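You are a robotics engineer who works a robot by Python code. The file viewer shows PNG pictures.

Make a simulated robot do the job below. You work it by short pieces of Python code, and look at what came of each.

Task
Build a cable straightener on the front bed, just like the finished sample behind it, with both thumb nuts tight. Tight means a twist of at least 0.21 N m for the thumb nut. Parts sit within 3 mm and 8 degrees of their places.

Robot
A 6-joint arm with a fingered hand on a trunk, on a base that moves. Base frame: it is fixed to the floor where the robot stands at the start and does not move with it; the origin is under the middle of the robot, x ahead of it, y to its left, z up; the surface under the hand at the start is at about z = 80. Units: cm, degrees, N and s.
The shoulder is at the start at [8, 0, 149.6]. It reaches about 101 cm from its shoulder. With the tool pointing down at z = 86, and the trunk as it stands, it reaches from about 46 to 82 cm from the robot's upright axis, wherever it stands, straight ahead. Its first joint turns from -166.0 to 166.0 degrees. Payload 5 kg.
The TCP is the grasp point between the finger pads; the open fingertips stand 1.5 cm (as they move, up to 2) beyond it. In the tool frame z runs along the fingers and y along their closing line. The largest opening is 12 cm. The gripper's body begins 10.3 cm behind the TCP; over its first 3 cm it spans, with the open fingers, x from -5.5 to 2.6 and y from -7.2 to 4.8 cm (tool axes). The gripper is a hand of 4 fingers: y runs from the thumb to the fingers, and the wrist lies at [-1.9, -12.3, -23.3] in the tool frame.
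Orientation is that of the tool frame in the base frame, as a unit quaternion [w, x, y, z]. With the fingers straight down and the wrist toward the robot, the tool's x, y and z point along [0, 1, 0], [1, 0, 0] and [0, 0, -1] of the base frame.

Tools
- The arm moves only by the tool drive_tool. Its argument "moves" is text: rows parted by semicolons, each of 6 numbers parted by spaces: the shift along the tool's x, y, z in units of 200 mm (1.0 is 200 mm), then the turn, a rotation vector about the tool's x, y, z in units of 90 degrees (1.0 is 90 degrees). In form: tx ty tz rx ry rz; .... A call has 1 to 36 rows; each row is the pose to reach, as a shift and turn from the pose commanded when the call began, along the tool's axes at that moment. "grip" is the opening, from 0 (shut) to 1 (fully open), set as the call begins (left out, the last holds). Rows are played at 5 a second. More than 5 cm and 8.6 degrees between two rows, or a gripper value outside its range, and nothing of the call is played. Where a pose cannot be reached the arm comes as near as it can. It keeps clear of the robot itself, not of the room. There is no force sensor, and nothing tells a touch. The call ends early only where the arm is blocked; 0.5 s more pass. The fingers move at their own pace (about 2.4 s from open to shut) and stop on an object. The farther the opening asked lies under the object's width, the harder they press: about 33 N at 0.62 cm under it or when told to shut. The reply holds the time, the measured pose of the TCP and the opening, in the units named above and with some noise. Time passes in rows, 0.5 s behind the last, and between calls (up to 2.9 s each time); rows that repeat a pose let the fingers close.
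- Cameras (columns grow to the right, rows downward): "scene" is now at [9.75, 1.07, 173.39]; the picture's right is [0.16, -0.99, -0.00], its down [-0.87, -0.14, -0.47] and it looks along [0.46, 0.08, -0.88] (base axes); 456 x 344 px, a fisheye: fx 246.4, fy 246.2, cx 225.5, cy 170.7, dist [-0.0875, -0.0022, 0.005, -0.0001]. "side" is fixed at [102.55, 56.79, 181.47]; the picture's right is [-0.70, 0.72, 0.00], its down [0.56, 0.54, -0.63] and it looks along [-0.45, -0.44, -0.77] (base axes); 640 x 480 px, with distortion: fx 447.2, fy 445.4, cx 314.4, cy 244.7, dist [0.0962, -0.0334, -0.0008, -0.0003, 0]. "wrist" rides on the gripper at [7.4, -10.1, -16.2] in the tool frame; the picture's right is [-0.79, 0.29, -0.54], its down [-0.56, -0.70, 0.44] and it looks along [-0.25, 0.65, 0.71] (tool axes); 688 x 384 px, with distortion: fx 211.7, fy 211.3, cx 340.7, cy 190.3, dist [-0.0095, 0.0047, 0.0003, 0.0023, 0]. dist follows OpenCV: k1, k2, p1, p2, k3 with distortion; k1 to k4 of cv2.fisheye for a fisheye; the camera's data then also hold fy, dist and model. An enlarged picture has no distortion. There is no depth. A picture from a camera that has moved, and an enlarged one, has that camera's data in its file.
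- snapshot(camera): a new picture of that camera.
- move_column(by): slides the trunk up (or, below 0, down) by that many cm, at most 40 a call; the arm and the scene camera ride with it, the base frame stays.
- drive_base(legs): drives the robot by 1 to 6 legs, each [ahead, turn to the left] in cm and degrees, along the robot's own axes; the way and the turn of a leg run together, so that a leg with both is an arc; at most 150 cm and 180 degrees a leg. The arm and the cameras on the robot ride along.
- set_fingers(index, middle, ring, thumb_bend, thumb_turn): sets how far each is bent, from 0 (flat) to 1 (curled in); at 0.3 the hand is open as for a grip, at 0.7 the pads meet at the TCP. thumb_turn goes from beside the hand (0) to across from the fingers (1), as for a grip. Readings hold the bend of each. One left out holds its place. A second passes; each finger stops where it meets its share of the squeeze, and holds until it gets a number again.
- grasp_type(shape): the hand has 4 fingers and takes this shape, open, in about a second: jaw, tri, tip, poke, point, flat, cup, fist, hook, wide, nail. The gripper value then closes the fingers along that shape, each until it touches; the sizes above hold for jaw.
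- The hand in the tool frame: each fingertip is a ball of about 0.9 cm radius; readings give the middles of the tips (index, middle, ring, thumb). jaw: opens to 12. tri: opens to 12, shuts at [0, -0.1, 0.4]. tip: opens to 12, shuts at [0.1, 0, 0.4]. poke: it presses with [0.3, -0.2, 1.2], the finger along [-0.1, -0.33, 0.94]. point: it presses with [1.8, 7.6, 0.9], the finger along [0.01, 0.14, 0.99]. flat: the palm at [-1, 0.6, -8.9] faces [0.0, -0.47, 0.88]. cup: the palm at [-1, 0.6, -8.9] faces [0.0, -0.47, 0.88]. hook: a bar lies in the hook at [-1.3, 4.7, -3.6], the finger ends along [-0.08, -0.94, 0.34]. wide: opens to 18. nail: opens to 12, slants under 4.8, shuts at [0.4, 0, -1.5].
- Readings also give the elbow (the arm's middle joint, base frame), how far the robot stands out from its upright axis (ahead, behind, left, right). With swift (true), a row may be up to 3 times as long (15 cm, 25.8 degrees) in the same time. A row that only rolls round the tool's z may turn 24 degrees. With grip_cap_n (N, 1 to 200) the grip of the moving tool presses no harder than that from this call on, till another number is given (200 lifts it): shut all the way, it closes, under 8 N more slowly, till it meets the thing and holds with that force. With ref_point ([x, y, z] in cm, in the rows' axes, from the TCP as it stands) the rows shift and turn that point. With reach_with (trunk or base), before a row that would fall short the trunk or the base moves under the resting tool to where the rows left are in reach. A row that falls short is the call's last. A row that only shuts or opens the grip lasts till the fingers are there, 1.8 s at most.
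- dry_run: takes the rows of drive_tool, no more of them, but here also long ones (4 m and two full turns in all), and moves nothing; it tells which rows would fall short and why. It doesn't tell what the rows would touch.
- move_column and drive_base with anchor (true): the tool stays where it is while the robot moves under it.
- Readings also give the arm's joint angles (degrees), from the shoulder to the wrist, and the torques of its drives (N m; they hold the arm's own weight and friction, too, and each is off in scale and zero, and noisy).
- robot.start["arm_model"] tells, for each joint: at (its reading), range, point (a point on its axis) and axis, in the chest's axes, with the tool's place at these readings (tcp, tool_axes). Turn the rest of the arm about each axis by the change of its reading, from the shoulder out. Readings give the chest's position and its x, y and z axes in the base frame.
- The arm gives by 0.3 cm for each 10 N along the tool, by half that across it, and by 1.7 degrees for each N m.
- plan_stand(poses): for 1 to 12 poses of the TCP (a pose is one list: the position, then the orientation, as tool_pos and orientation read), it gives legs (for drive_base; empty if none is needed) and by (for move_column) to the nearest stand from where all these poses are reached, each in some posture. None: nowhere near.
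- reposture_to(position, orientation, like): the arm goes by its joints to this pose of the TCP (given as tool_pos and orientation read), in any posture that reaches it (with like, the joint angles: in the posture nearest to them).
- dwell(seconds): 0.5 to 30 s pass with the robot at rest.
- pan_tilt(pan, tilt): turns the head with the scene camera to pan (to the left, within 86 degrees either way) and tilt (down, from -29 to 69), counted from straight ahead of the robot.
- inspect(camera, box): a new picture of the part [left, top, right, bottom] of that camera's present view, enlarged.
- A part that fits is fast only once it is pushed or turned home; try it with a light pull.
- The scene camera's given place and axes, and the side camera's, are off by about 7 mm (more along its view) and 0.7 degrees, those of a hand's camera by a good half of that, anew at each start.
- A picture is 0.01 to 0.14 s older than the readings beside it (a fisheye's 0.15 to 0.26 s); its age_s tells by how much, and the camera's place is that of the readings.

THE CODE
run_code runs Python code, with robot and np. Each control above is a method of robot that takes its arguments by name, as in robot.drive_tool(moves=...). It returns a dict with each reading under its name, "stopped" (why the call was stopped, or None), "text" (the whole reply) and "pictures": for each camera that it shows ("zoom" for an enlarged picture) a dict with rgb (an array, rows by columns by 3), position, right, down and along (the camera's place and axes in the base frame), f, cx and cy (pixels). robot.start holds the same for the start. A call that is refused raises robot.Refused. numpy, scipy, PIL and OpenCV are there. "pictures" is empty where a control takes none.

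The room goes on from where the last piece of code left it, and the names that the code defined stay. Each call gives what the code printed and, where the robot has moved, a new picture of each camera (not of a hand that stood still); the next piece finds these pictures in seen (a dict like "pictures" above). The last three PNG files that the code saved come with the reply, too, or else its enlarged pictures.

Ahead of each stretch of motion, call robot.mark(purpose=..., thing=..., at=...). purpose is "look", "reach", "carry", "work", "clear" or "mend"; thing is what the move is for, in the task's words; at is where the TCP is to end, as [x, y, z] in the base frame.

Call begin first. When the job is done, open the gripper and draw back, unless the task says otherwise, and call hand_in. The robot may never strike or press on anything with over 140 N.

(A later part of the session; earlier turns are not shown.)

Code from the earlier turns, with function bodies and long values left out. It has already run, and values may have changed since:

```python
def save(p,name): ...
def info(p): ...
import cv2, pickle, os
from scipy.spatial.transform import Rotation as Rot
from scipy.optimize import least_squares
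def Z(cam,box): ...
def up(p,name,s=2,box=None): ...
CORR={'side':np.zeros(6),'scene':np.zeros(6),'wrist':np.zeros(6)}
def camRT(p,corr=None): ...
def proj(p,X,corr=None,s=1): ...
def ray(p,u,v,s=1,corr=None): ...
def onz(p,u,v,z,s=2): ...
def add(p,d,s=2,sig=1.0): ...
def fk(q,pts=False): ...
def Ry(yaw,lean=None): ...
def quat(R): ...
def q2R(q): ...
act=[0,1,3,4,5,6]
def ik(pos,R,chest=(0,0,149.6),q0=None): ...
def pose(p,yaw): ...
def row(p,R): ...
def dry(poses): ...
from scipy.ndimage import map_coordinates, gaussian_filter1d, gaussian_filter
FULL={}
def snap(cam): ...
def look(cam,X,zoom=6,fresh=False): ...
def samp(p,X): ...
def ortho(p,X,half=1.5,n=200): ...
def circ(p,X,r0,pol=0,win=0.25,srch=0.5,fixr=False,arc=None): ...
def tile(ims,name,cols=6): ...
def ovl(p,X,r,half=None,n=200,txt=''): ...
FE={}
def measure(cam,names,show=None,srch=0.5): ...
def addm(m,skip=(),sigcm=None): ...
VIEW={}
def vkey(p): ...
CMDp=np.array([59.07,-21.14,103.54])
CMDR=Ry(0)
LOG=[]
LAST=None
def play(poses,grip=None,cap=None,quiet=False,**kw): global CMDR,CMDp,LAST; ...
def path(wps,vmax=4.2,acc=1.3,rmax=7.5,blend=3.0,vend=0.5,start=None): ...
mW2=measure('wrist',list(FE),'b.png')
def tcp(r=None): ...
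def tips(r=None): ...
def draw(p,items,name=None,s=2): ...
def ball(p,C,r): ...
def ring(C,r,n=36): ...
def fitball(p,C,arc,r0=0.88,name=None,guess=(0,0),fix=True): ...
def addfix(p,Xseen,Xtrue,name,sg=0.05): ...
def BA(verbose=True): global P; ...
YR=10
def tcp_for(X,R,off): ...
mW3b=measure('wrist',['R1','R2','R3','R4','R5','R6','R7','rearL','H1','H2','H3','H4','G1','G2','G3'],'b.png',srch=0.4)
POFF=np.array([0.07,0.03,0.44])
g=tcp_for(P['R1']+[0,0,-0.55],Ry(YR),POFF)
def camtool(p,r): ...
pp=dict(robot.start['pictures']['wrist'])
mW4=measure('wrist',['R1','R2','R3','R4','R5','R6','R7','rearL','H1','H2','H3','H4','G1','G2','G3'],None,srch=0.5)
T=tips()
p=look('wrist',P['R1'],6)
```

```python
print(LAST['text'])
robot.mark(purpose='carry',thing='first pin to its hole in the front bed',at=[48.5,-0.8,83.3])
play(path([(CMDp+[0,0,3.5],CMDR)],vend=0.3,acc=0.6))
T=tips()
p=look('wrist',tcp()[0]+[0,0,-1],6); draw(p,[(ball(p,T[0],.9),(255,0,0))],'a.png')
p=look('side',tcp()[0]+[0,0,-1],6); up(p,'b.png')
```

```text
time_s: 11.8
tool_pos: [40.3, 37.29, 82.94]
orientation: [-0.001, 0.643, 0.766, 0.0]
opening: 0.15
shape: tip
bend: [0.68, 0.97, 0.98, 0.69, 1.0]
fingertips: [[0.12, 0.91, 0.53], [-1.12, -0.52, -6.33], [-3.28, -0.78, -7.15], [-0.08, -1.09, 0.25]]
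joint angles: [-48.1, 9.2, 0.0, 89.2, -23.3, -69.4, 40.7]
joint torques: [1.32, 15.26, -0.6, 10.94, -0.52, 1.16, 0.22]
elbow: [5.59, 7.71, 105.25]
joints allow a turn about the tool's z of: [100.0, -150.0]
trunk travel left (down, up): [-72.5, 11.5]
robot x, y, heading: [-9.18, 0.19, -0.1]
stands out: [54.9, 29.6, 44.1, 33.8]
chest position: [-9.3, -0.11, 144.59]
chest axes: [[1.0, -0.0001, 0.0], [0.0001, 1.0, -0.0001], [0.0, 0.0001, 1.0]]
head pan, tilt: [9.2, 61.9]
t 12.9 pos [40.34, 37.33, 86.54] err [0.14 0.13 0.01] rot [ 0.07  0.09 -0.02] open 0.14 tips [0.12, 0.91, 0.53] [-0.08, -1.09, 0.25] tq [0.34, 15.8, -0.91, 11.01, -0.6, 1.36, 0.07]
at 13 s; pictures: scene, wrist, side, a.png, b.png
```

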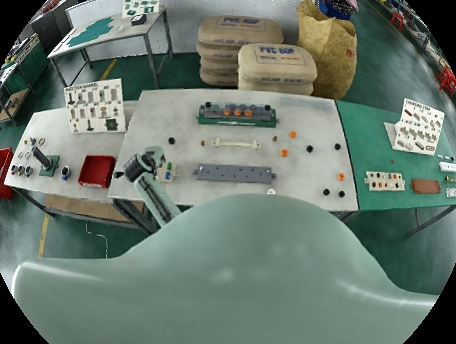

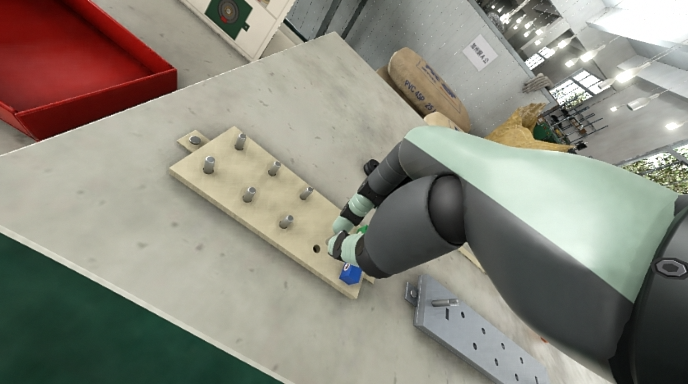

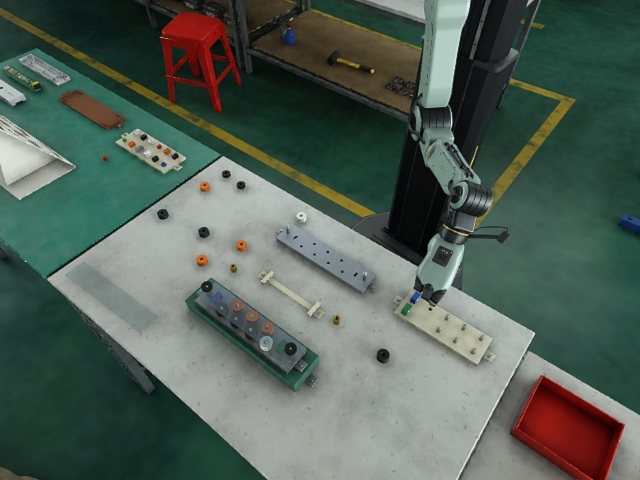

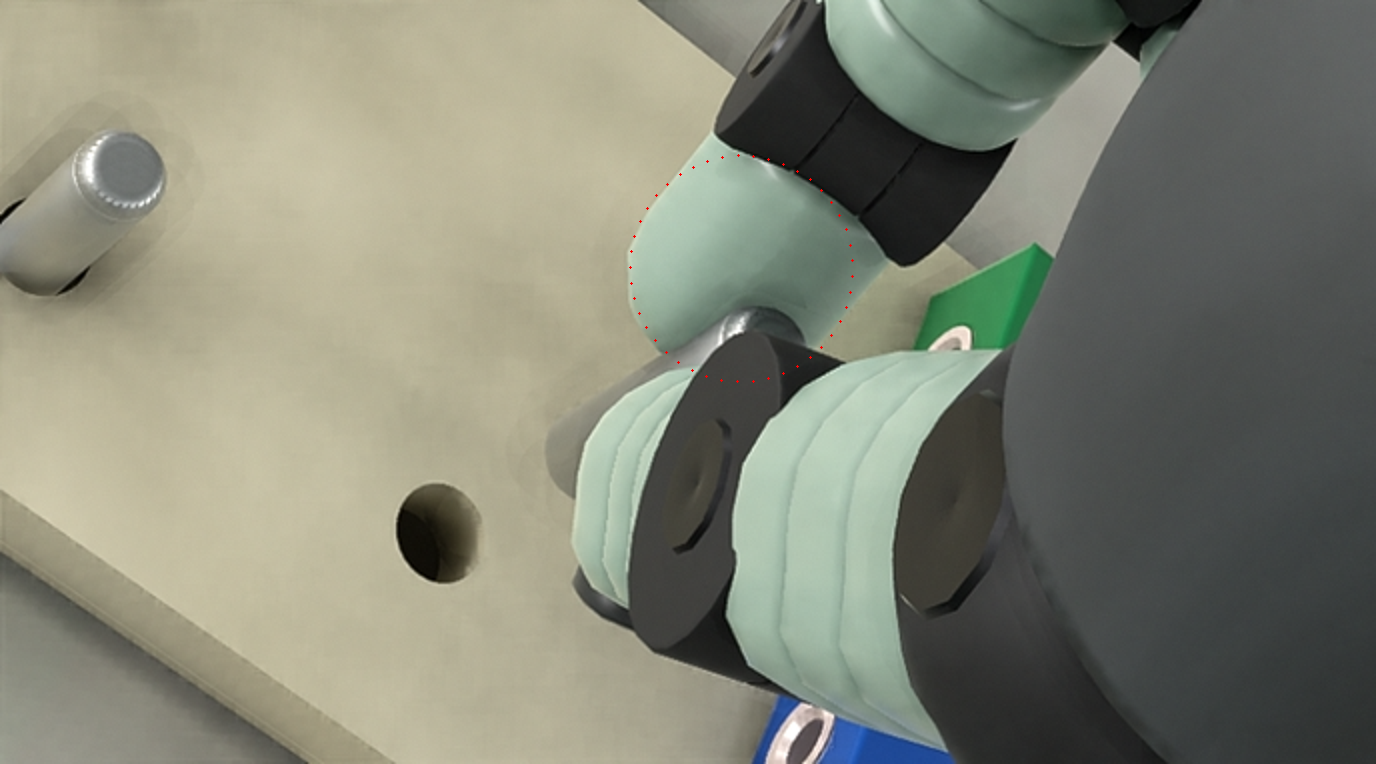

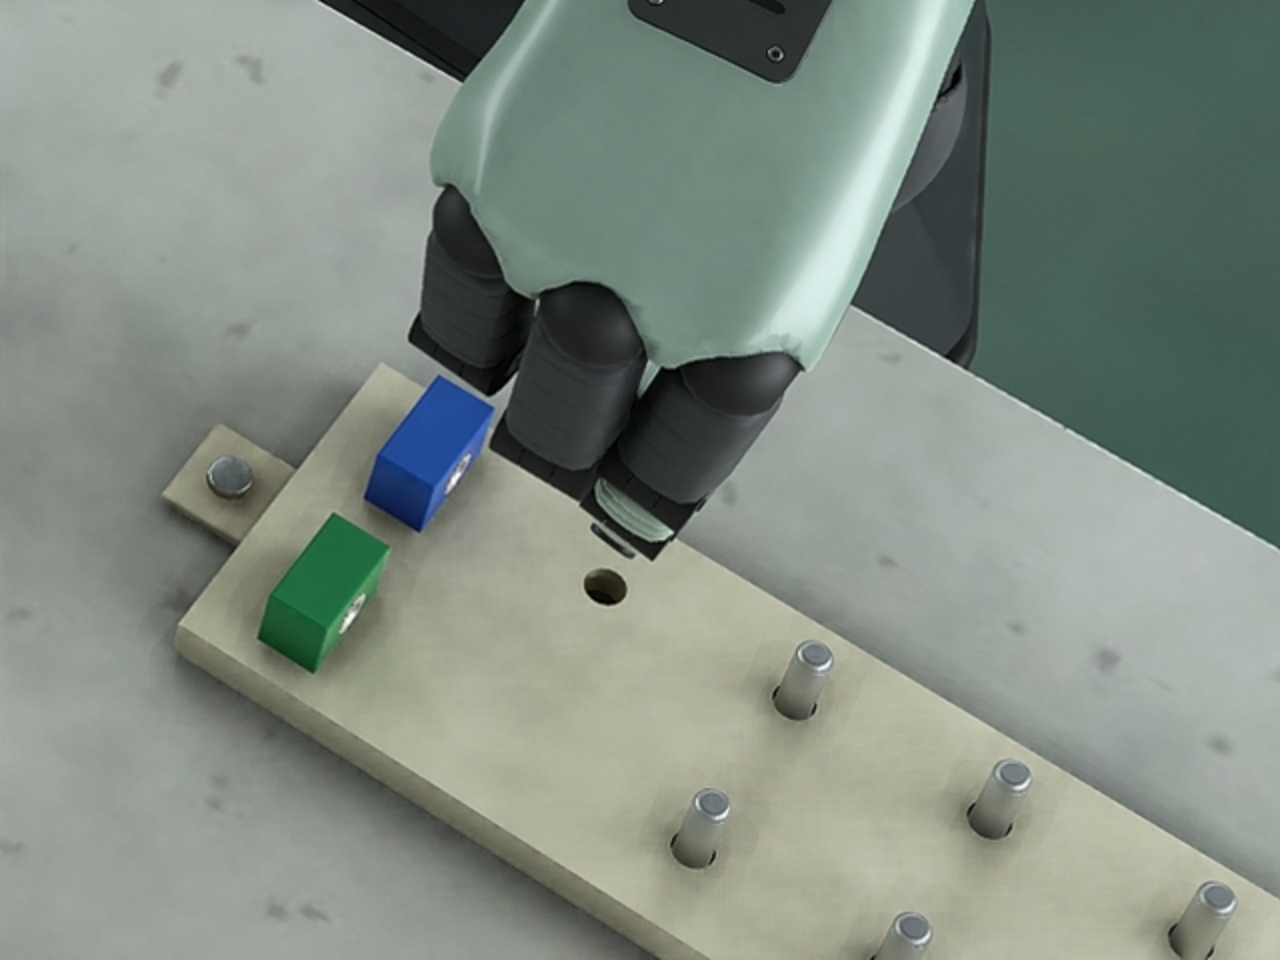

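```python
YB=-20
h=tcp_for([*P['H4'][:2],85.2],Ry(YB),[0.03,0,0])
rows=path([(CMDp+[0.5,-3,3.6],Ry(YR-3)),(h+[-0.3,4,4.8],Ry(YB)),(h+[0,0,1.5],Ry(YB)),(h,Ry(YB))],blend=4,vend=0.25,acc=1.0)
print(len(rows),min(p[2] for p,R in rows if 17<p[1]<23))
play(rows+[rows[-1]])
T=tips()
pw=look('wrist',P['H4']+[0,0,1],6); draw(pw,[(ring(P['H4'],.415),(255,0,0))],'a.png')
ps=look('side',P['H4']+[0,0,1],6); up(ps,'b.png',4,box=[170,120,470,345])
```

```text
14 90.06148849433131
t 16.4 pos [48.78, -0.63, 85.19] err [ 0.24  0.16 -0.01] rot [-0.16  0.03  0.05] open 0.14 tips [0.12, 0.91, 0.53] [0.04, -1.14, 0.24] tq [0.46, 11.56, -0.95, 11.08, -0.3, 1.44, 0.16]
at 16 s; pictures: scene, wrist, side, a.png, b.png
```

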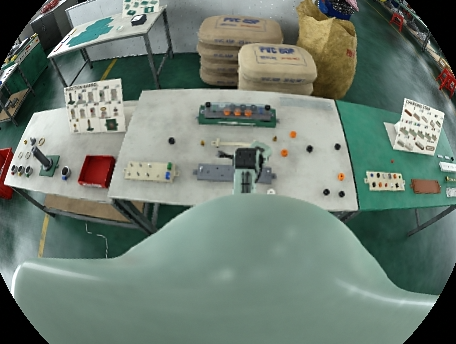

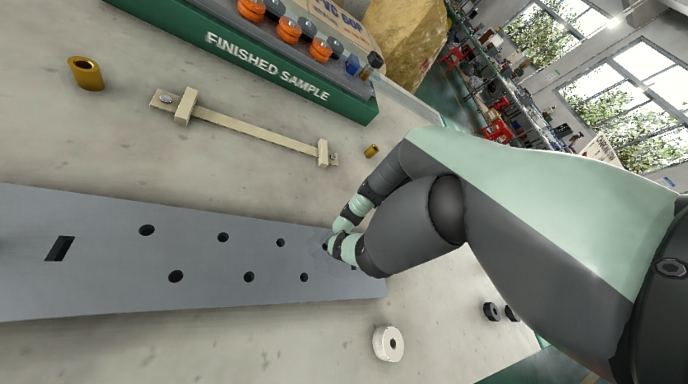

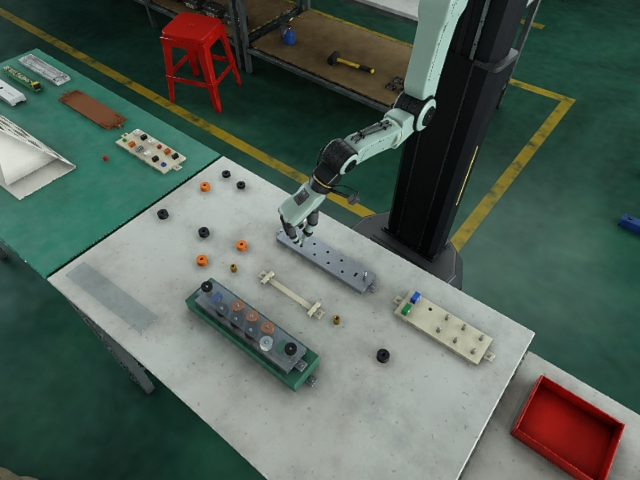

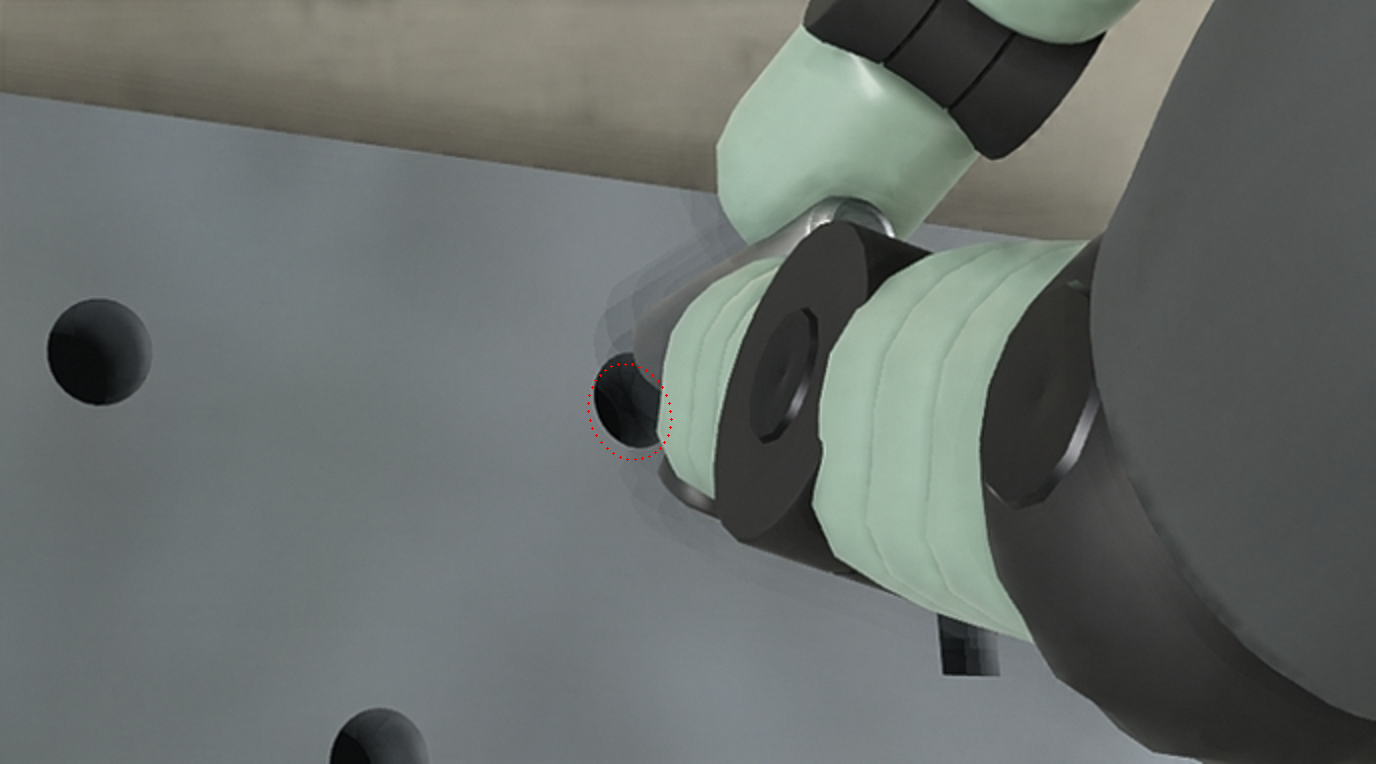

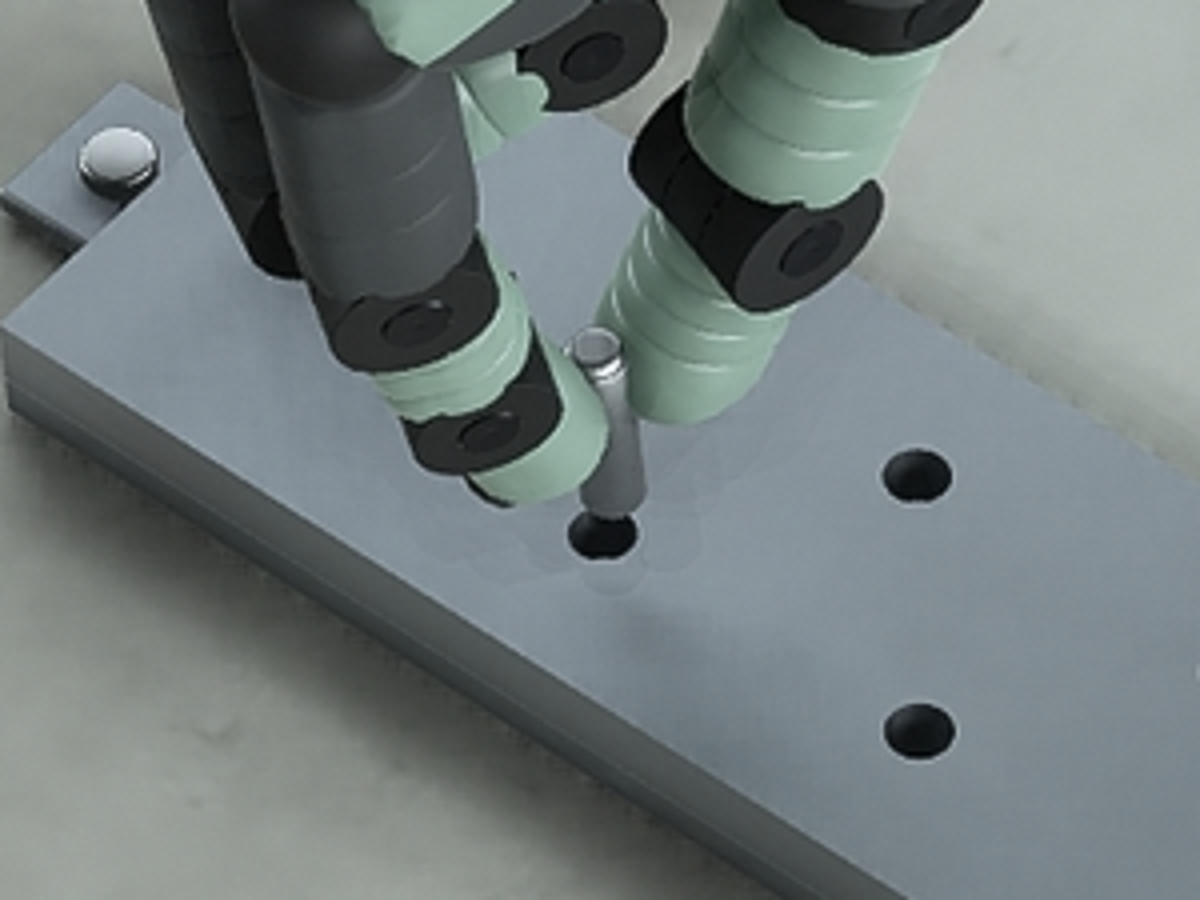

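```python
from scipy.spatial import ConvexHull
def camRT(p,corr=None):
    R=np.array([p['right'],p['down'],p['along']],float).T
    U,_,Vt=np.linalg.svd(R); R=U@Vt
    c=(CORR[p['cam']]+VIEW.get(vkey(p),0)) if corr is None else corr
    t=np.array(p['position'],float)+R@c[:3]
    R=R@Rot.from_rotvec(np.radians(c[3:])).as_matrix()
    return R,t
def resect(names,show=None,verbose=True,srch=0.4):
    f=snap('wrist'); VIEW.pop(vkey(f),None); ob=[]; ims=[]
    for n in names:
        u,v=proj(f,P[n])
        if not(8<u<680 and 8<v<376): continue
        if u>322 and v>125+ max(0,(400-u))*0.9 and v<300: continue
        p=look('wrist',P[n]); X,r,e=circ(p,P[n],FE[n][0],FE[n][1],srch=srch)
        ok=e<(0.004 if n[0] in 'HG' else 0.013) and abs(r-FE[n][0])<0.03
        ims.append(ovl(p,X,r,txt=n+('' if ok else ' no')))
        if ok: ob.append((p,n,proj(p,X),0.008 if n[0] in 'HG' else 0.025))
    def res(c):
        r=[c[:3]/0.09,c[3:]/0.06]
        for p,n,uv,sg in ob:
            t,d=ray(p,*uv,corr=CORR['wrist']+c); X=t+d*(P[n][2]-t[2])/d[2]; r.append((X-P[n])[:2]/sg)
        return np.concatenate(r)
    s=least_squares(res,np.zeros(6),loss='soft_l1',f_scale=2); VIEW[vkey(f)]=s.x
    if verbose: print('resect',[o[1] for o in ob],np.round(s.x,3),'rms',np.round(np.sqrt(np.mean(s.fun[6:]**2)),2) if ob else None)
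    if show and ims: tile(ims,show)
    return ob
for n in ['H1','H2','H3','H4','G1','G2','G3']: FE[n]=(0.415,1)
for n in ['bearL','bearR','restL','restR','rearL','rearR']: FE[n]=(0.468,0)
for n in ['R1','R2','R3','R4','R5','R6','R7']: FE[n]=(0.305,1)
ob=resect(['H1','H2','H3','G1','G2','G3','restL','restR','bearL'])
def rev_pts(prof,n=48):
    th=np.linspace(0,2*np.pi,n,endpoint=False)
    return np.concatenate([np.stack([r*np.cos(th),r*np.sin(th),np.full(n,z)],-1) for r,z in prof])
def body(x,Q):
    return Q@Rot.from_rotvec([-x[4],x[3],x[5] if len(x)>5 else 0]).as_matrix().T+x[:3]
def sil(p,x,Q,step=2.0):
    uv=proj(p,body(x,Q)); h=ConvexHull(uv).vertices; out=[]; c=uv[h].mean(0)
    seg=np.linalg.norm(uv[np.roll(h,-1)]-uv[h],axis=1); S=np.concatenate([[0],np.cumsum(seg)])
    for s in np.arange(0,S[-1],step):
        i=min(np.searchsorted(S,s,side='right')-1,len(h)-1); a,b=h[i],h[(i+1)%len(h)]; w=(s-S[i])/seg[i]
        t=(uv[b]-uv[a])/seg[i]; n=np.array([t[1],-t[0]]); m=uv[a]*(1-w)+uv[b]*w
        if n@(m-c)<0: n=-n
        out.append(np.concatenate([Q[a]*(1-w)+Q[b]*w,m,n]))
    return np.array(out)
def sampuv(p,uv):
    im=p['rgb'].astype(float)
    return np.stack([map_coordinates(im[...,c],[uv[...,1],uv[...,0]],order=1,mode='nearest') for c in range(3)],-1)
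def green(c): return (c[...,1]-c[...,0]>14)&(c[...,1]-c[...,2]>5)&(c[...,1]>60)
def pinok(ci,co): return ~green(ci)&(ci.mean(-1)>62)
def fitsil(views,x0,Q,sig,ok=pinok,wins=(0.2,0.12,0.07,0.05,0.05),name=None,keep=None,half=2.2,ctr=None):
    x=np.array(x0,float); x0=x.copy(); sig=np.array(sig,float)
    for w in wins:
        D=[]
        for p in views:
            k=p['f']/((body(x,Q).mean(0)-camRT(p)[1])@camRT(p)[0][:,2]); S=sil(p,x,Q,max(1.0,0.04*k))
            if keep: S=S[keep(p,S)]
            o=np.arange(-w*k-1,w*k+1.01,0.2); C=sampuv(p,S[:,None,3:5]+S[:,None,5:7]*o[None,:,None]); C=gaussian_filter1d(C,2.5,axis=1)
            G=np.linalg.norm(C[:,2:]-C[:,:-2],axis=-1)/0.4; j=np.argmax(G,1); g=G[np.arange(len(S)),j]; E=S[:,3:5]+S[:,5:7]*o[j+1][:,None]
            ci=sampuv(p,E-S[:,5:7]*max(1.6,0.05*k)); co=sampuv(p,E+S[:,5:7]*max(1.6,0.05*k))
            m=(j>1)&(j<G.shape[1]-2)&(g>2.5)&ok(ci,co); D.append((p,S[m],E[m],k))
        def res(x):
            r=[(x-x0)/sig]
            for p,S,E,k in D:
                if len(S): r.append(((proj(p,body(x,S[:,:3]))-E)*S[:,5:7]).sum(1)/k/0.03)
            return np.concatenate(r)
        s=least_squares(res,x,loss='cauchy',f_scale=0.8 if w<0.1 else 1.5); x=s.x
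    sd=np.sqrt(np.diag(np.linalg.inv(s.jac.T@s.jac)))
    if name:
        ims=[]
        for p,S,E,k in D:
            c=proj(p,body(x,Q).mean(0) if ctr is None else ctr); n=600; sc=n/(2*half*k)
            M=np.array([[sc,0,n/2-sc*c[0]],[0,sc,n/2-sc*c[1]]]); im=cv2.warpAffine(p['rgb'],M,(n,n),flags=cv2.INTER_CUBIC)
            for uv in sil(p,x,Q,0.08*k)[:,3:5]: cv2.circle(im,tuple(np.round(M@[*uv,1]).astype(int).tolist()),1,(255,0,0),-1)
            for uv in E[::2]: cv2.circle(im,tuple(np.round(M@[*uv,1]).astype(int).tolist()),1,(0,80,255),-1)
            ims.append(im)
        tile(ims,name)
    return x,sd,[len(d[1]) for d in D],np.median(np.abs(s.fun[len(x):]))*0.03
def pinQ(L,r=0.4,rt=0.29,c=0.15): return rev_pts([(rt,0),(r,c),(r,L-c),(rt,L)])
# initial guess from hand-picked points: top and bottom centres in both views
def tri(obs):
    A=np.zeros((3,3)); b=np.zeros(3)
    for t,d in obs: M=np.eye(3)-np.outer(d,d); A+=M; b+=M@t
    X=np.linalg.solve(A,b); return X,[np.round(np.linalg.norm(np.cross(X-t,d)),3) for t,d in obs]
top=tri([ray(ps,170*4+597,120*4+347,4),ray(pw,860,242,2)]); bot=tri([ray(ps,170*4+614,120*4+500,4),ray(pw,668,350,2)])
print(top,bot,np.linalg.norm(top[0]-bot[0]),P['H4'])
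for L in [2.7,2.8,2.9,3.0]:
    d=top[0]-bot[0]; x,sd,n,e=fitsil([pw,ps],[*bot[0],d[0]/d[2],d[1]/d[2]],pinQ(L),[.5,.5,.5,.1,.1],name='a%d.png'%(L*10) if L in(2.8,2.9,3.0) else None)
    print(L,np.round(x[:3]-P['H4'],3),np.round(np.degrees(x[3:]),1),np.round(sd,3),n,round(e,4))
```

```text
resect ['H1', 'H2', 'H3', 'G1', 'G2', 'G3', 'restL', 'restR'] [-0.056  0.108 -0.014  0.028  0.024 -0.009] rms 0.55
(array([48.74813903, -0.49788639, 85.51744325]), [np.float64(0.001), np.float64(0.001)]) (array([48.65792192, -0.44406261, 82.68361563]), [np.float64(0.026), np.float64(0.026)]) 2.835774156061291 [48.55231547 -0.7592909  81.64686078]
2.7 [0.049 0.307 1.   ] [ 5.5 -3.6] [0.009 0.011 0.016 0.007 0.008] [69, 79] 0.0129
2.8 [0.048 0.292 0.975] [ 5.2 -2.7] [0.009 0.01  0.014 0.006 0.008] [70, 79] 0.0105
2.9 [0.05  0.284 0.961] [ 4.5 -1.8] [0.009 0.009 0.014 0.006 0.007] [72, 82] 0.0101
3.0 [0.042 0.262 0.919] [ 4.3 -0.7] [0.01  0.01  0.015 0.006 0.007] [70, 87] 0.0127
at 16 s; pictures: a28.png, a29.png, a30.png
```

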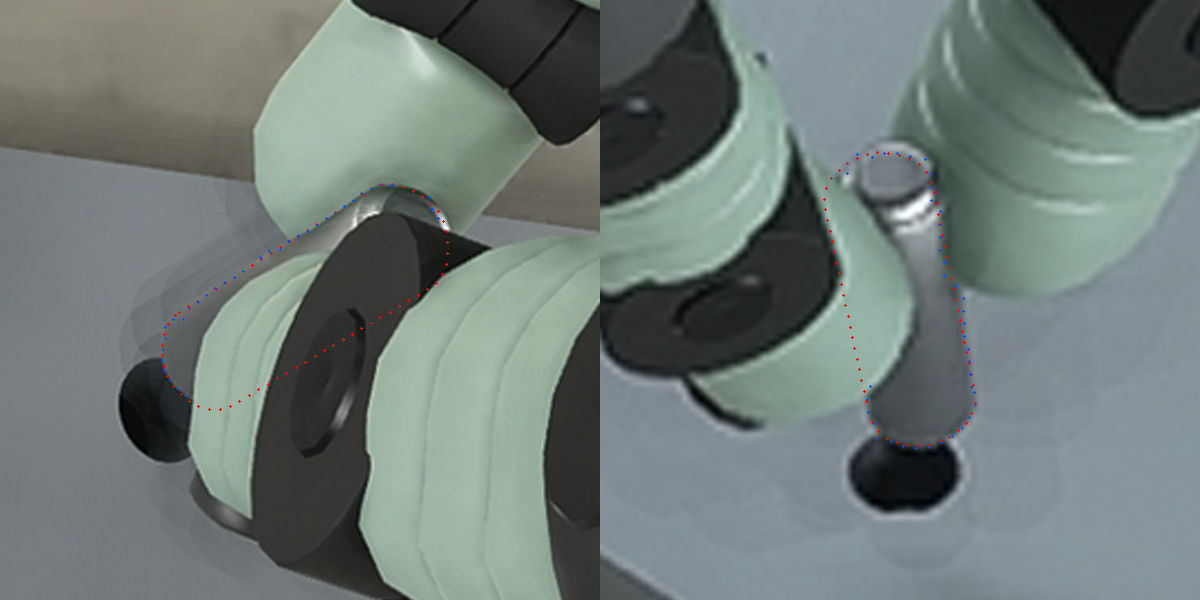

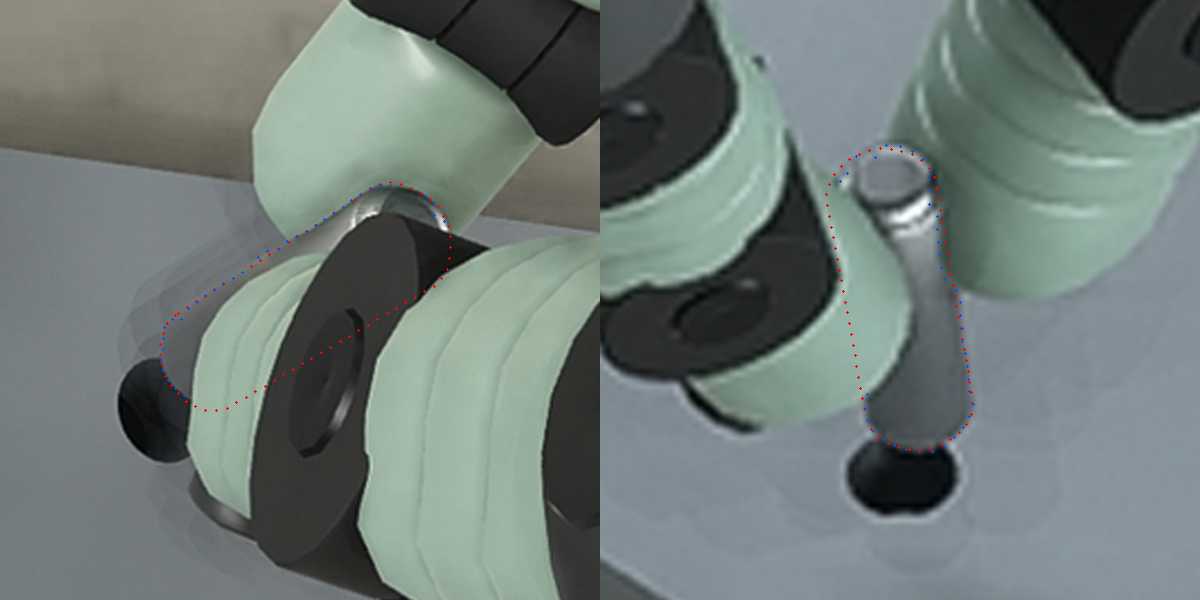

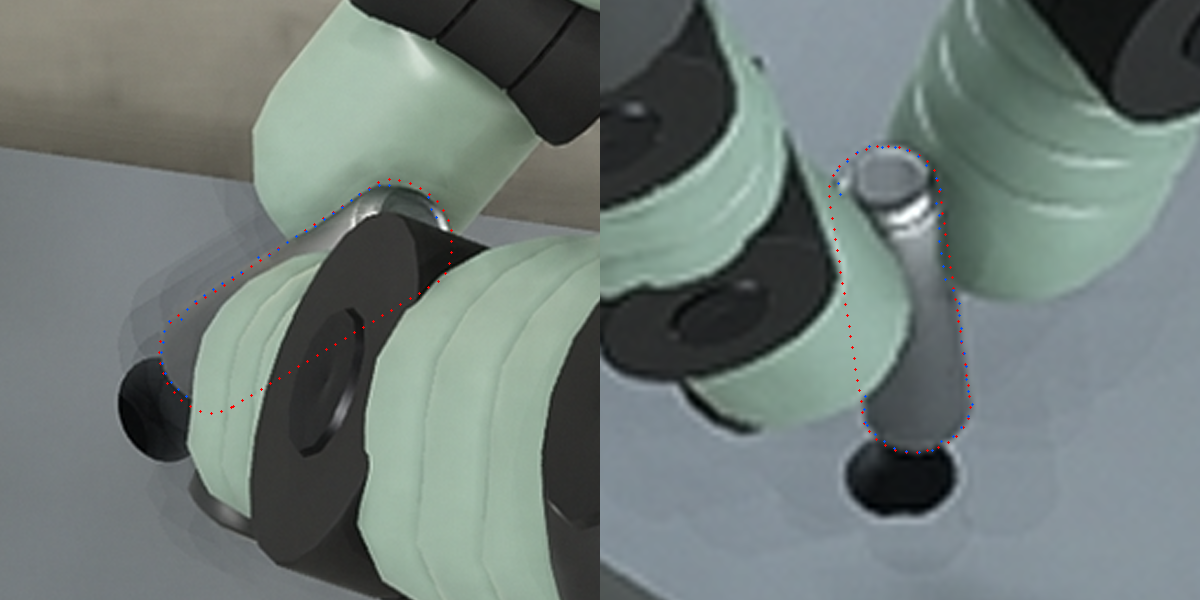

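```python
def retarget(pt,tilt,tgt,yaw=0,base=None):
    p0,R0=base or (CMDp,CMDR)
    Rc=Rot.from_rotvec([0,0,yaw]).as_matrix()@Rot.from_rotvec([tilt[1],-tilt[0],0]).as_matrix()
    return np.array(tgt)+Rc@(p0-np.array(pt)),Rc@R0
b=P['H4']+[0.05,0.285,0.96]
p1,R1=retarget(b,np.radians([3.6,-1.0]),P['H4']+[0,0,0.25])
rows=path([(p1,R1)],vend=0.25,acc=0.3); play(rows+[rows[-1]])
PQ=pinQ(2.9,0.395,0.28,0.15)
def holes_free(done): return [n for n in ['H1','H2','H3','H4','G1','G2','G3'] if n not in done]
def seepin(hole,done,guess,name='a.png',tilt=(0,0),sig=(.3,.3,.15,.06,.06),wins=(0.2,0.12,0.07,0.05,0.05)):
    resect(holes_free(done+[hole])+['restL','restR','bearL'])
    pw=look('wrist',P[hole]+[0,0,1.2],6); ps=look('side',P[hole]+[0,0,1.2],6)
    x,sd,n,e=fitsil([pw,ps],[*(P[hole]+guess),*tilt],PQ,sig,name=name,wins=wins)
    print(hole,'tip',np.round(x[:3]-P[hole],3),'tilt',np.round(np.degrees(x[3:]),1),n,round(e,4)); return x
x=seepin('H4',[],np.array([0,0,0.25]))
```

```text
t 17.5 pos [48.24, -0.96, 84.53] err [-0.09  0.07  0.04] rot [0.15 0.21 0.12] open 0.14 tips [0.12, 0.91, 0.53] [0.04, -1.14, 0.24] tq [1.18, 11.86, -0.68, 10.25, -0.15, 1.6, 0.12]
resect ['H1', 'H2', 'H3', 'G1', 'G2', 'G3', 'restL', 'restR'] [-0.128 -0.054  0.017  0.016 -0.011  0.012] rms 0.41
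H4 tip [-0.226  0.073  0.289] tilt [ 0.8 -1.7] [60, 69] 0.013
at 18 s; pictures: scene, wrist, side, a.png
```

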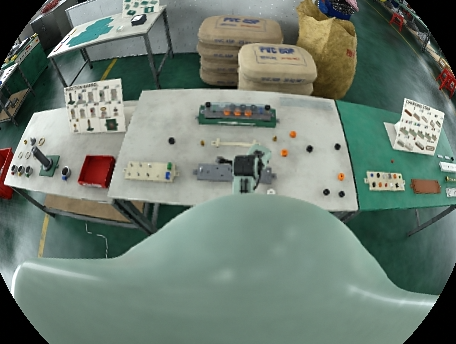

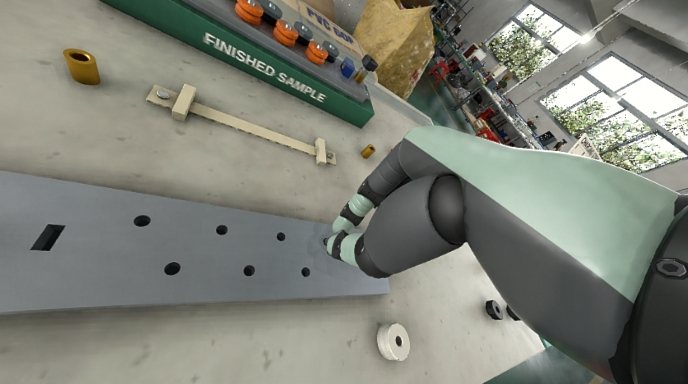

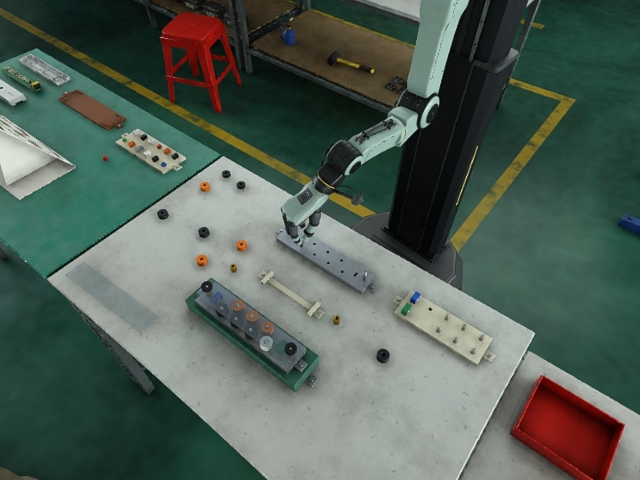

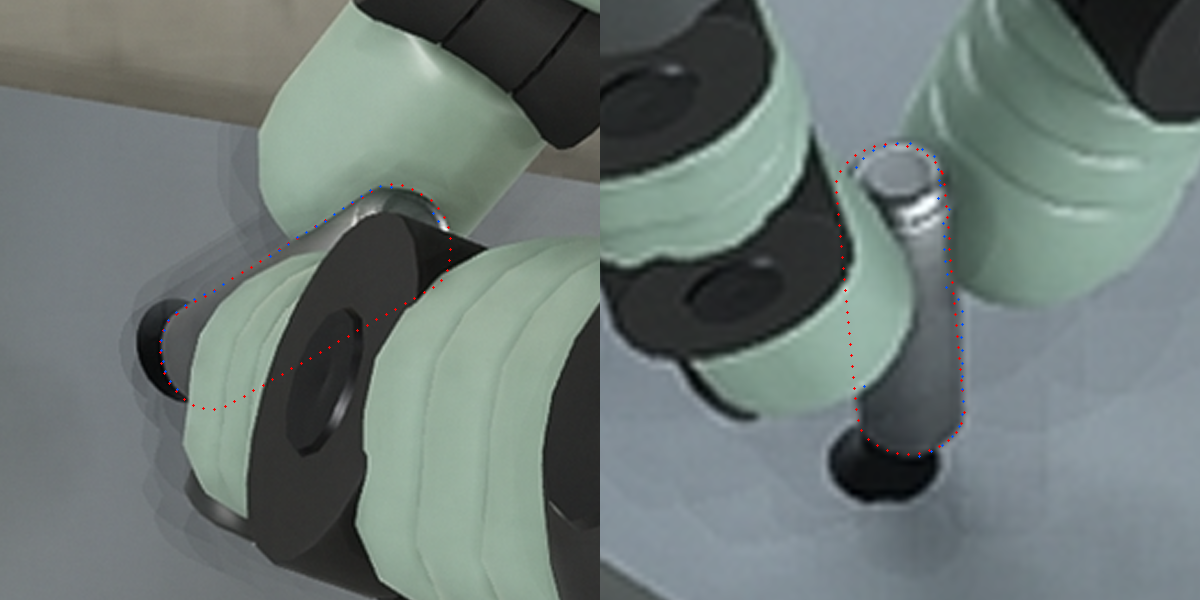

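```python
cts=[camtool(pp,robot.start),camtool(mW2['H1'][0],LOG[0][2]),camtool(mW3b['H1'][0],LOG[1][2]),camtool(mW4['H1'][0],LOG[2][2]),camtool(pw,LOG[5][2]),camtool(FULL['wrist'],LOG[6][2])]
for c in cts: print(np.round(c[0],2),np.round(c[1],2))
CTt=np.mean([c[0] for c in cts],0); CTR=Rot.from_rotvec(np.radians(np.mean([c[1] for c in cts],0))).as_matrix(); print(CTt)
def truetool(p=None):
    p=p or FULL['wrist']; Rc,t=camRT(p,VIEW.get(vkey(p),np.zeros(6))); R=Rc@CTR.T; return t-R@CTt,R
def terr(p,c):
    t,R=truetool(p); return np.round(t-c[0],3),np.round(np.degrees(Rot.from_matrix(R@c[1].T).as_rotvec()),2)
print(terr(mW2['H1'][0],LOG[0]),terr(mW3b['H1'][0],LOG[1]),terr(pw,LOG[5]),terr(FULL['wrist'],LOG[6]),sep='\n')
for c,R,r in LOG:
    q=r['joint angles']; qi,e,_=ik(c,R,r['chest position'],q); print(np.round(np.array(q)-qi,2),r['chest position'],r['chest axes'][2])
```

```text
[  7.37 -10.07 -16.14] [-34.74  48.14 140.5 ]
[  7.37 -10.18 -16.17] [-34.79  48.15 140.42]
[  7.25 -10.11 -16.19] [-34.8  48.1 140.6]
[  7.4  -10.23 -16.  ] [-34.85  48.08 140.48]
[  7.37 -10.13 -16.24] [-34.82  48.09 140.53]
[  7.36 -10.2  -16.19] [-34.94  48.17 140.49]
[  7.35203494 -10.15266418 -16.15455546]
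(array([-0.038,  0.091,  0.013]), array([-0.29, -0.16, -0.35]))
(array([-0.208,  0.069,  0.061]), array([-0.03,  0.13, -0.04]))
(array([0.165, 0.186, 0.005]), array([-0.17,  0.02,  0.04]))
(array([-0.068,  0.181,  0.041]), array([0.09, 0.16, 0.08]))
[-0.27 -0.34  0.    0.35 -0.52  0.21  0.35] [-9.31, -0.11, 144.59] [0.0, 0.0, 1.0]
[-0.28 -0.27  0.    0.37 -0.03 -0.26  0.15] [-9.32, -0.11, 144.6] [0.0, 0.0001, 1.0]
[ 0.09 -0.15  0.   -0.07  0.07  0.24  0.01] [-9.3, -0.11, 144.59] [0.0, 0.0001, 1.0]
[ 0.09 -0.15  0.   -0.07  0.07  0.24  0.01] [-9.3, -0.11, 144.59] [0.0, 0.0001, 1.0]
[ 0.08 -0.1   0.   -0.17  0.15  0.22  0.07] [-9.31, -0.11, 144.59] [0.0, 0.0001, 1.0]
[-0.11  0.1   0.   -0.24 -0.17  0.1  -0.04] [-9.31, -0.12, 144.59] [0.0, 0.0, 1.0]
[ 0.16 -0.18  0.    0.17  0.36 -0.15 -0.35] [-9.32, -0.12, 144.59] [-0.0001, 0.0, 1.0]
at 18 s; pictures: none, as the robot has not moved
```

```python
def jlog(n=3):
    prev=None
    for c,R,r in LOG[-n-1:]:
        q=r['joint angles']; qi,e,_=ik(c,R,r['chest position'],q)
        if prev is not None: print('dq',np.round((qi-prev)[act],2),'err',np.round((np.array(q)-qi)[act],2))
        prev=qi
p1,R1=retarget(x[:3],[0,0],P['H4']+[-0.03,0,0.12])
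play([((CMDp+p1)/2,R1),(p1,R1),(p1,R1)])
x=seepin('H4',[],np.array([0,0,0.12]),tilt=x[3:]); print(terr(FULL['wrist'],LOG[-1])); jlog(2)
```

```text
t 18.2 pos [48.47, -1.04, 84.29] err [-0.06  0.06 -0.03] rot [0.15 0.21 0.12] open 0.14 tips [0.12, 0.91, 0.53] [0.04, -1.14, 0.24] tq [0.84, 11.14, -1.23, 10.16, -0.39, 1.51, 0.23]
resect ['H1', 'H2', 'H3', 'G1', 'G2', 'G3', 'restL', 'restR'] [-0.077  0.028 -0.002  0.036  0.029  0.028] rms 0.56
H4 tip [-0.046 -0.101  0.145] tilt [ 0.7 -1.4] [70, 70] 0.0098
(array([-0.088,  0.088,  0.073]), array([0.17, 0.17, 0.08]))
dq [-0.37 -2.52  0.09 -1.93  5.75  1.8 ] err [ 0.16 -0.18  0.17  0.36 -0.15 -0.35]
dq [ 0.13  0.21 -0.5   0.04  0.32 -0.04] err [ 0.23 -0.18  0.27  0.42 -0.17 -0.5 ]
at 18 s; pictures: scene, wrist, side, a.png
```

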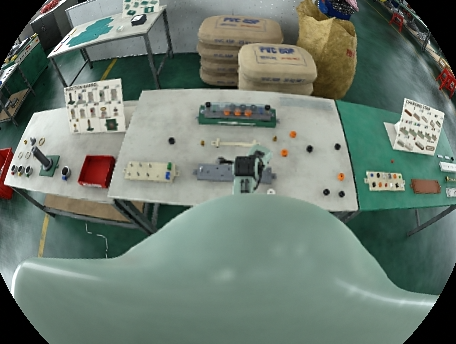

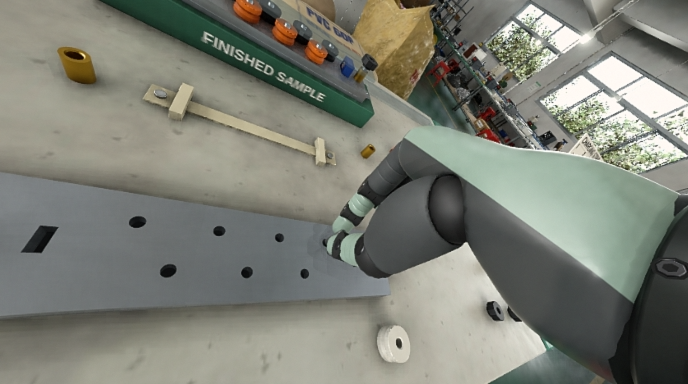

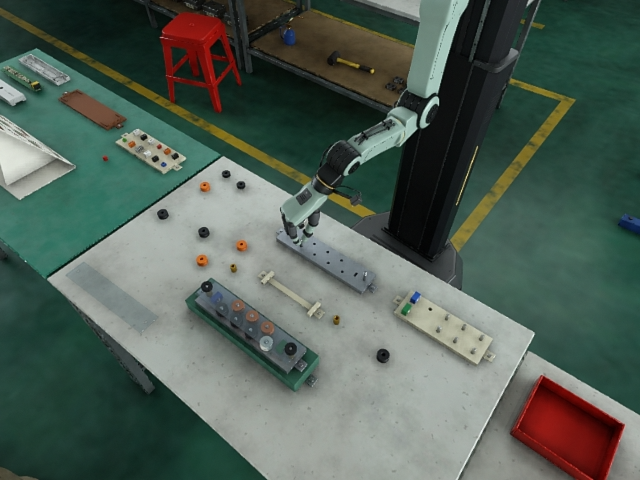

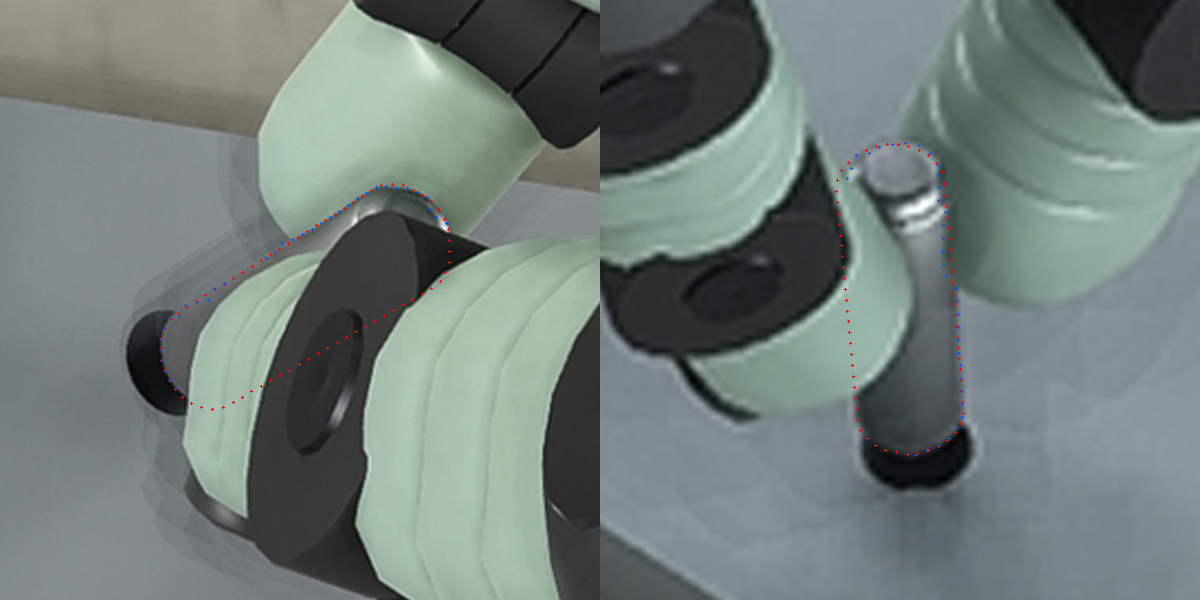

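```python
robot.mark(purpose='work',thing='push the first pin into its hole',at=[48.5,-1.0,83.0])
p1=CMDp+[0.04,0.07,0]
play([(p1+[0,0,-0.1],CMDR),(p1+[0,0,-0.3],CMDR),(p1+[0,0,-0.55],CMDR),(p1+[0,0,-0.8],CMDR)])
resect(holes_free(['H4'])+['restL','restR','bearL']); print(terr(FULL['wrist'],LOG[-1]))
def two(X,name='a.png',half=2.2,marks=()):
    ims=[]
    for cam in ['wrist','side']:
        p=look(cam,X,6); k=p['f']/((X-camRT(p)[1])@camRT(p)[0][:,2]); c=proj(p,X); n=600; sc=n/(2*half*k)
        M=np.array([[sc,0,n/2-sc*c[0]],[0,sc,n/2-sc*c[1]]]); im=cv2.warpAffine(p['rgb'],M,(n,n),flags=cv2.INTER_CUBIC)
        for m in marks:
            for uv in proj(p,m): cv2.circle(im,tuple(np.round(M@[*uv,1]).astype(int).tolist()),1,(255,0,0),-1)
        ims.append(im)
    tile(ims,name)
two(P['H4']+[0,0,1.2],marks=[ring(P['H4'],.415),ring(P['H4']+[0,0,2.245],.28)])
```

```text
t 19.3 pos [48.57, -0.98, 83.5] err [ 0.    0.05 -0.02] rot [-0.01  0.24  0.11] open 0.14 tips [0.12, 0.91, 0.53] [0.04, -1.14, 0.24] tq [0.14, 11.83, -0.9, 10.85, -0.23, 1.96, 0.28]
resect ['H1', 'H2', 'H3', 'G1', 'G2', 'G3', 'restL', 'restR'] [-0.001  0.011 -0.236 -0.004  0.033  0.012] rms 0.52
(array([-0.021,  0.109,  0.082]), array([0.14, 0.28, 0.07]))
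at 19 s; pictures: scene, wrist, side, a.png
```

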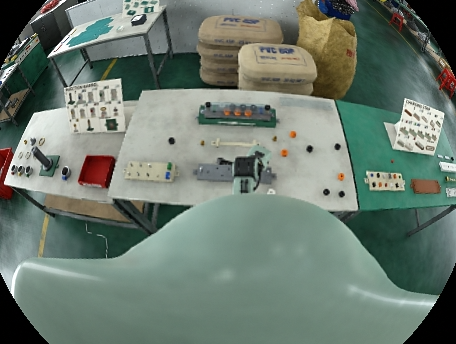

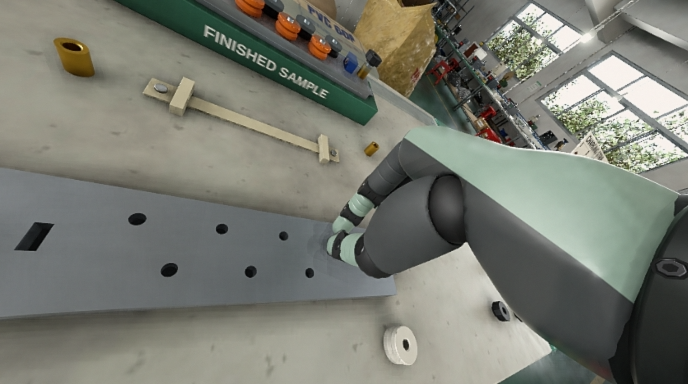

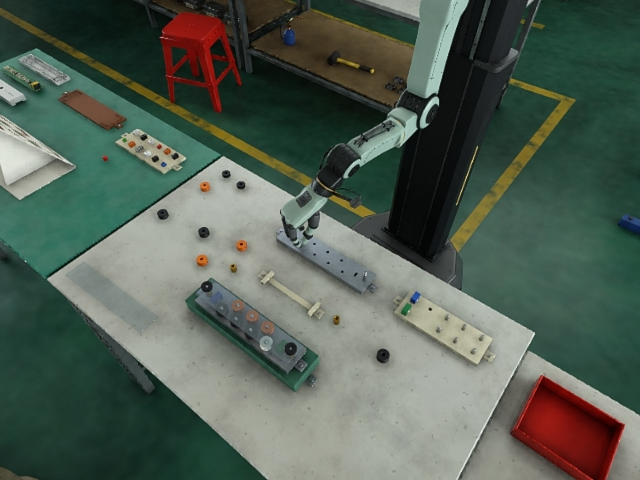

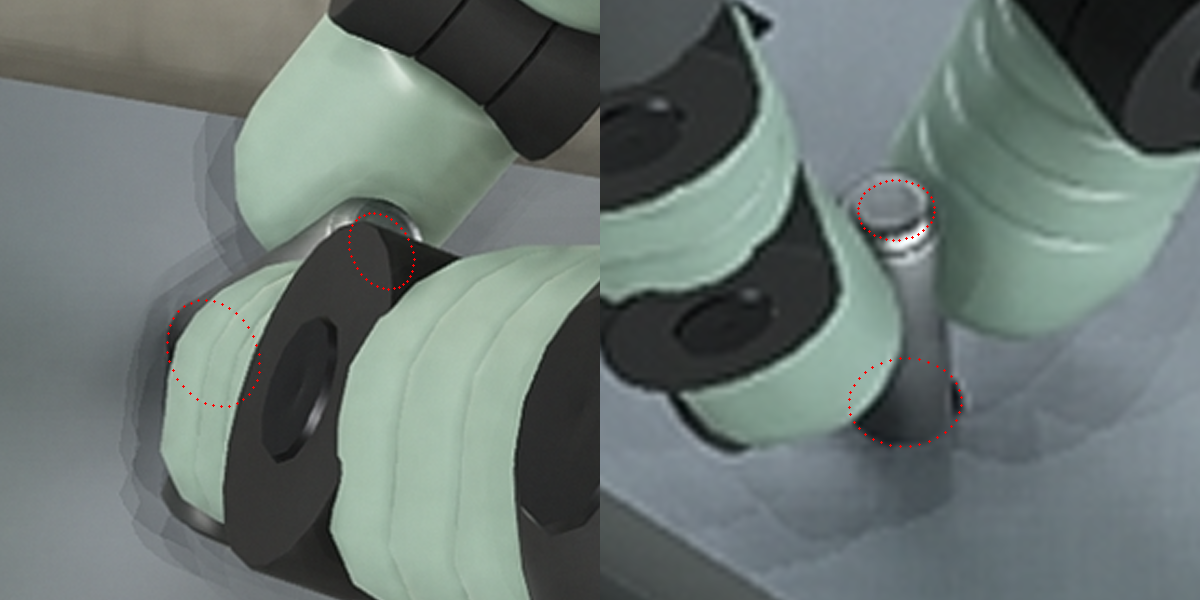

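```python
p1=CMDp.copy()
play([(p1+[0,0,-0.25],CMDR),(p1+[0,0,-0.5],CMDR),(p1+[0,0,-0.7],CMDR),(p1+[0,0,-0.7],CMDR)])
resect(holes_free(['H4'])+['restL','restR','bearL']); print(terr(FULL['wrist'],LOG[-1]))
two(P['H4']+[0,0,1.2],marks=[ring(P['H4'],.415),ring(P['H4']+[0,0,1.75],.28)])
print(P['B2'][2]-(P['searL'][2]-P['bearL'][2])-P['H2'][2])
```

```text
t 20.2 pos [48.49, -0.83, 83.12] err [-0.08  0.2   0.3 ] rot [0.12 0.05 0.12] open 0.13 tips [0.12, 0.91, 0.53] [0.04, -1.14, 0.24] tq [1.43, 9.9, -0.94, 7.7, 0.01, 1.03, 0.15]
resect ['H1', 'H2', 'H3', 'G1', 'G2', 'G3', 'restR'] [-0.059 -0.024  0.068  0.011  0.035  0.044] rms 0.47
(array([-0.043,  0.13 ,  0.382]), array([0.16, 0.05, 0.08]))
1.7598081080510184
at 20 s; pictures: scene, wrist, side, a.png
```

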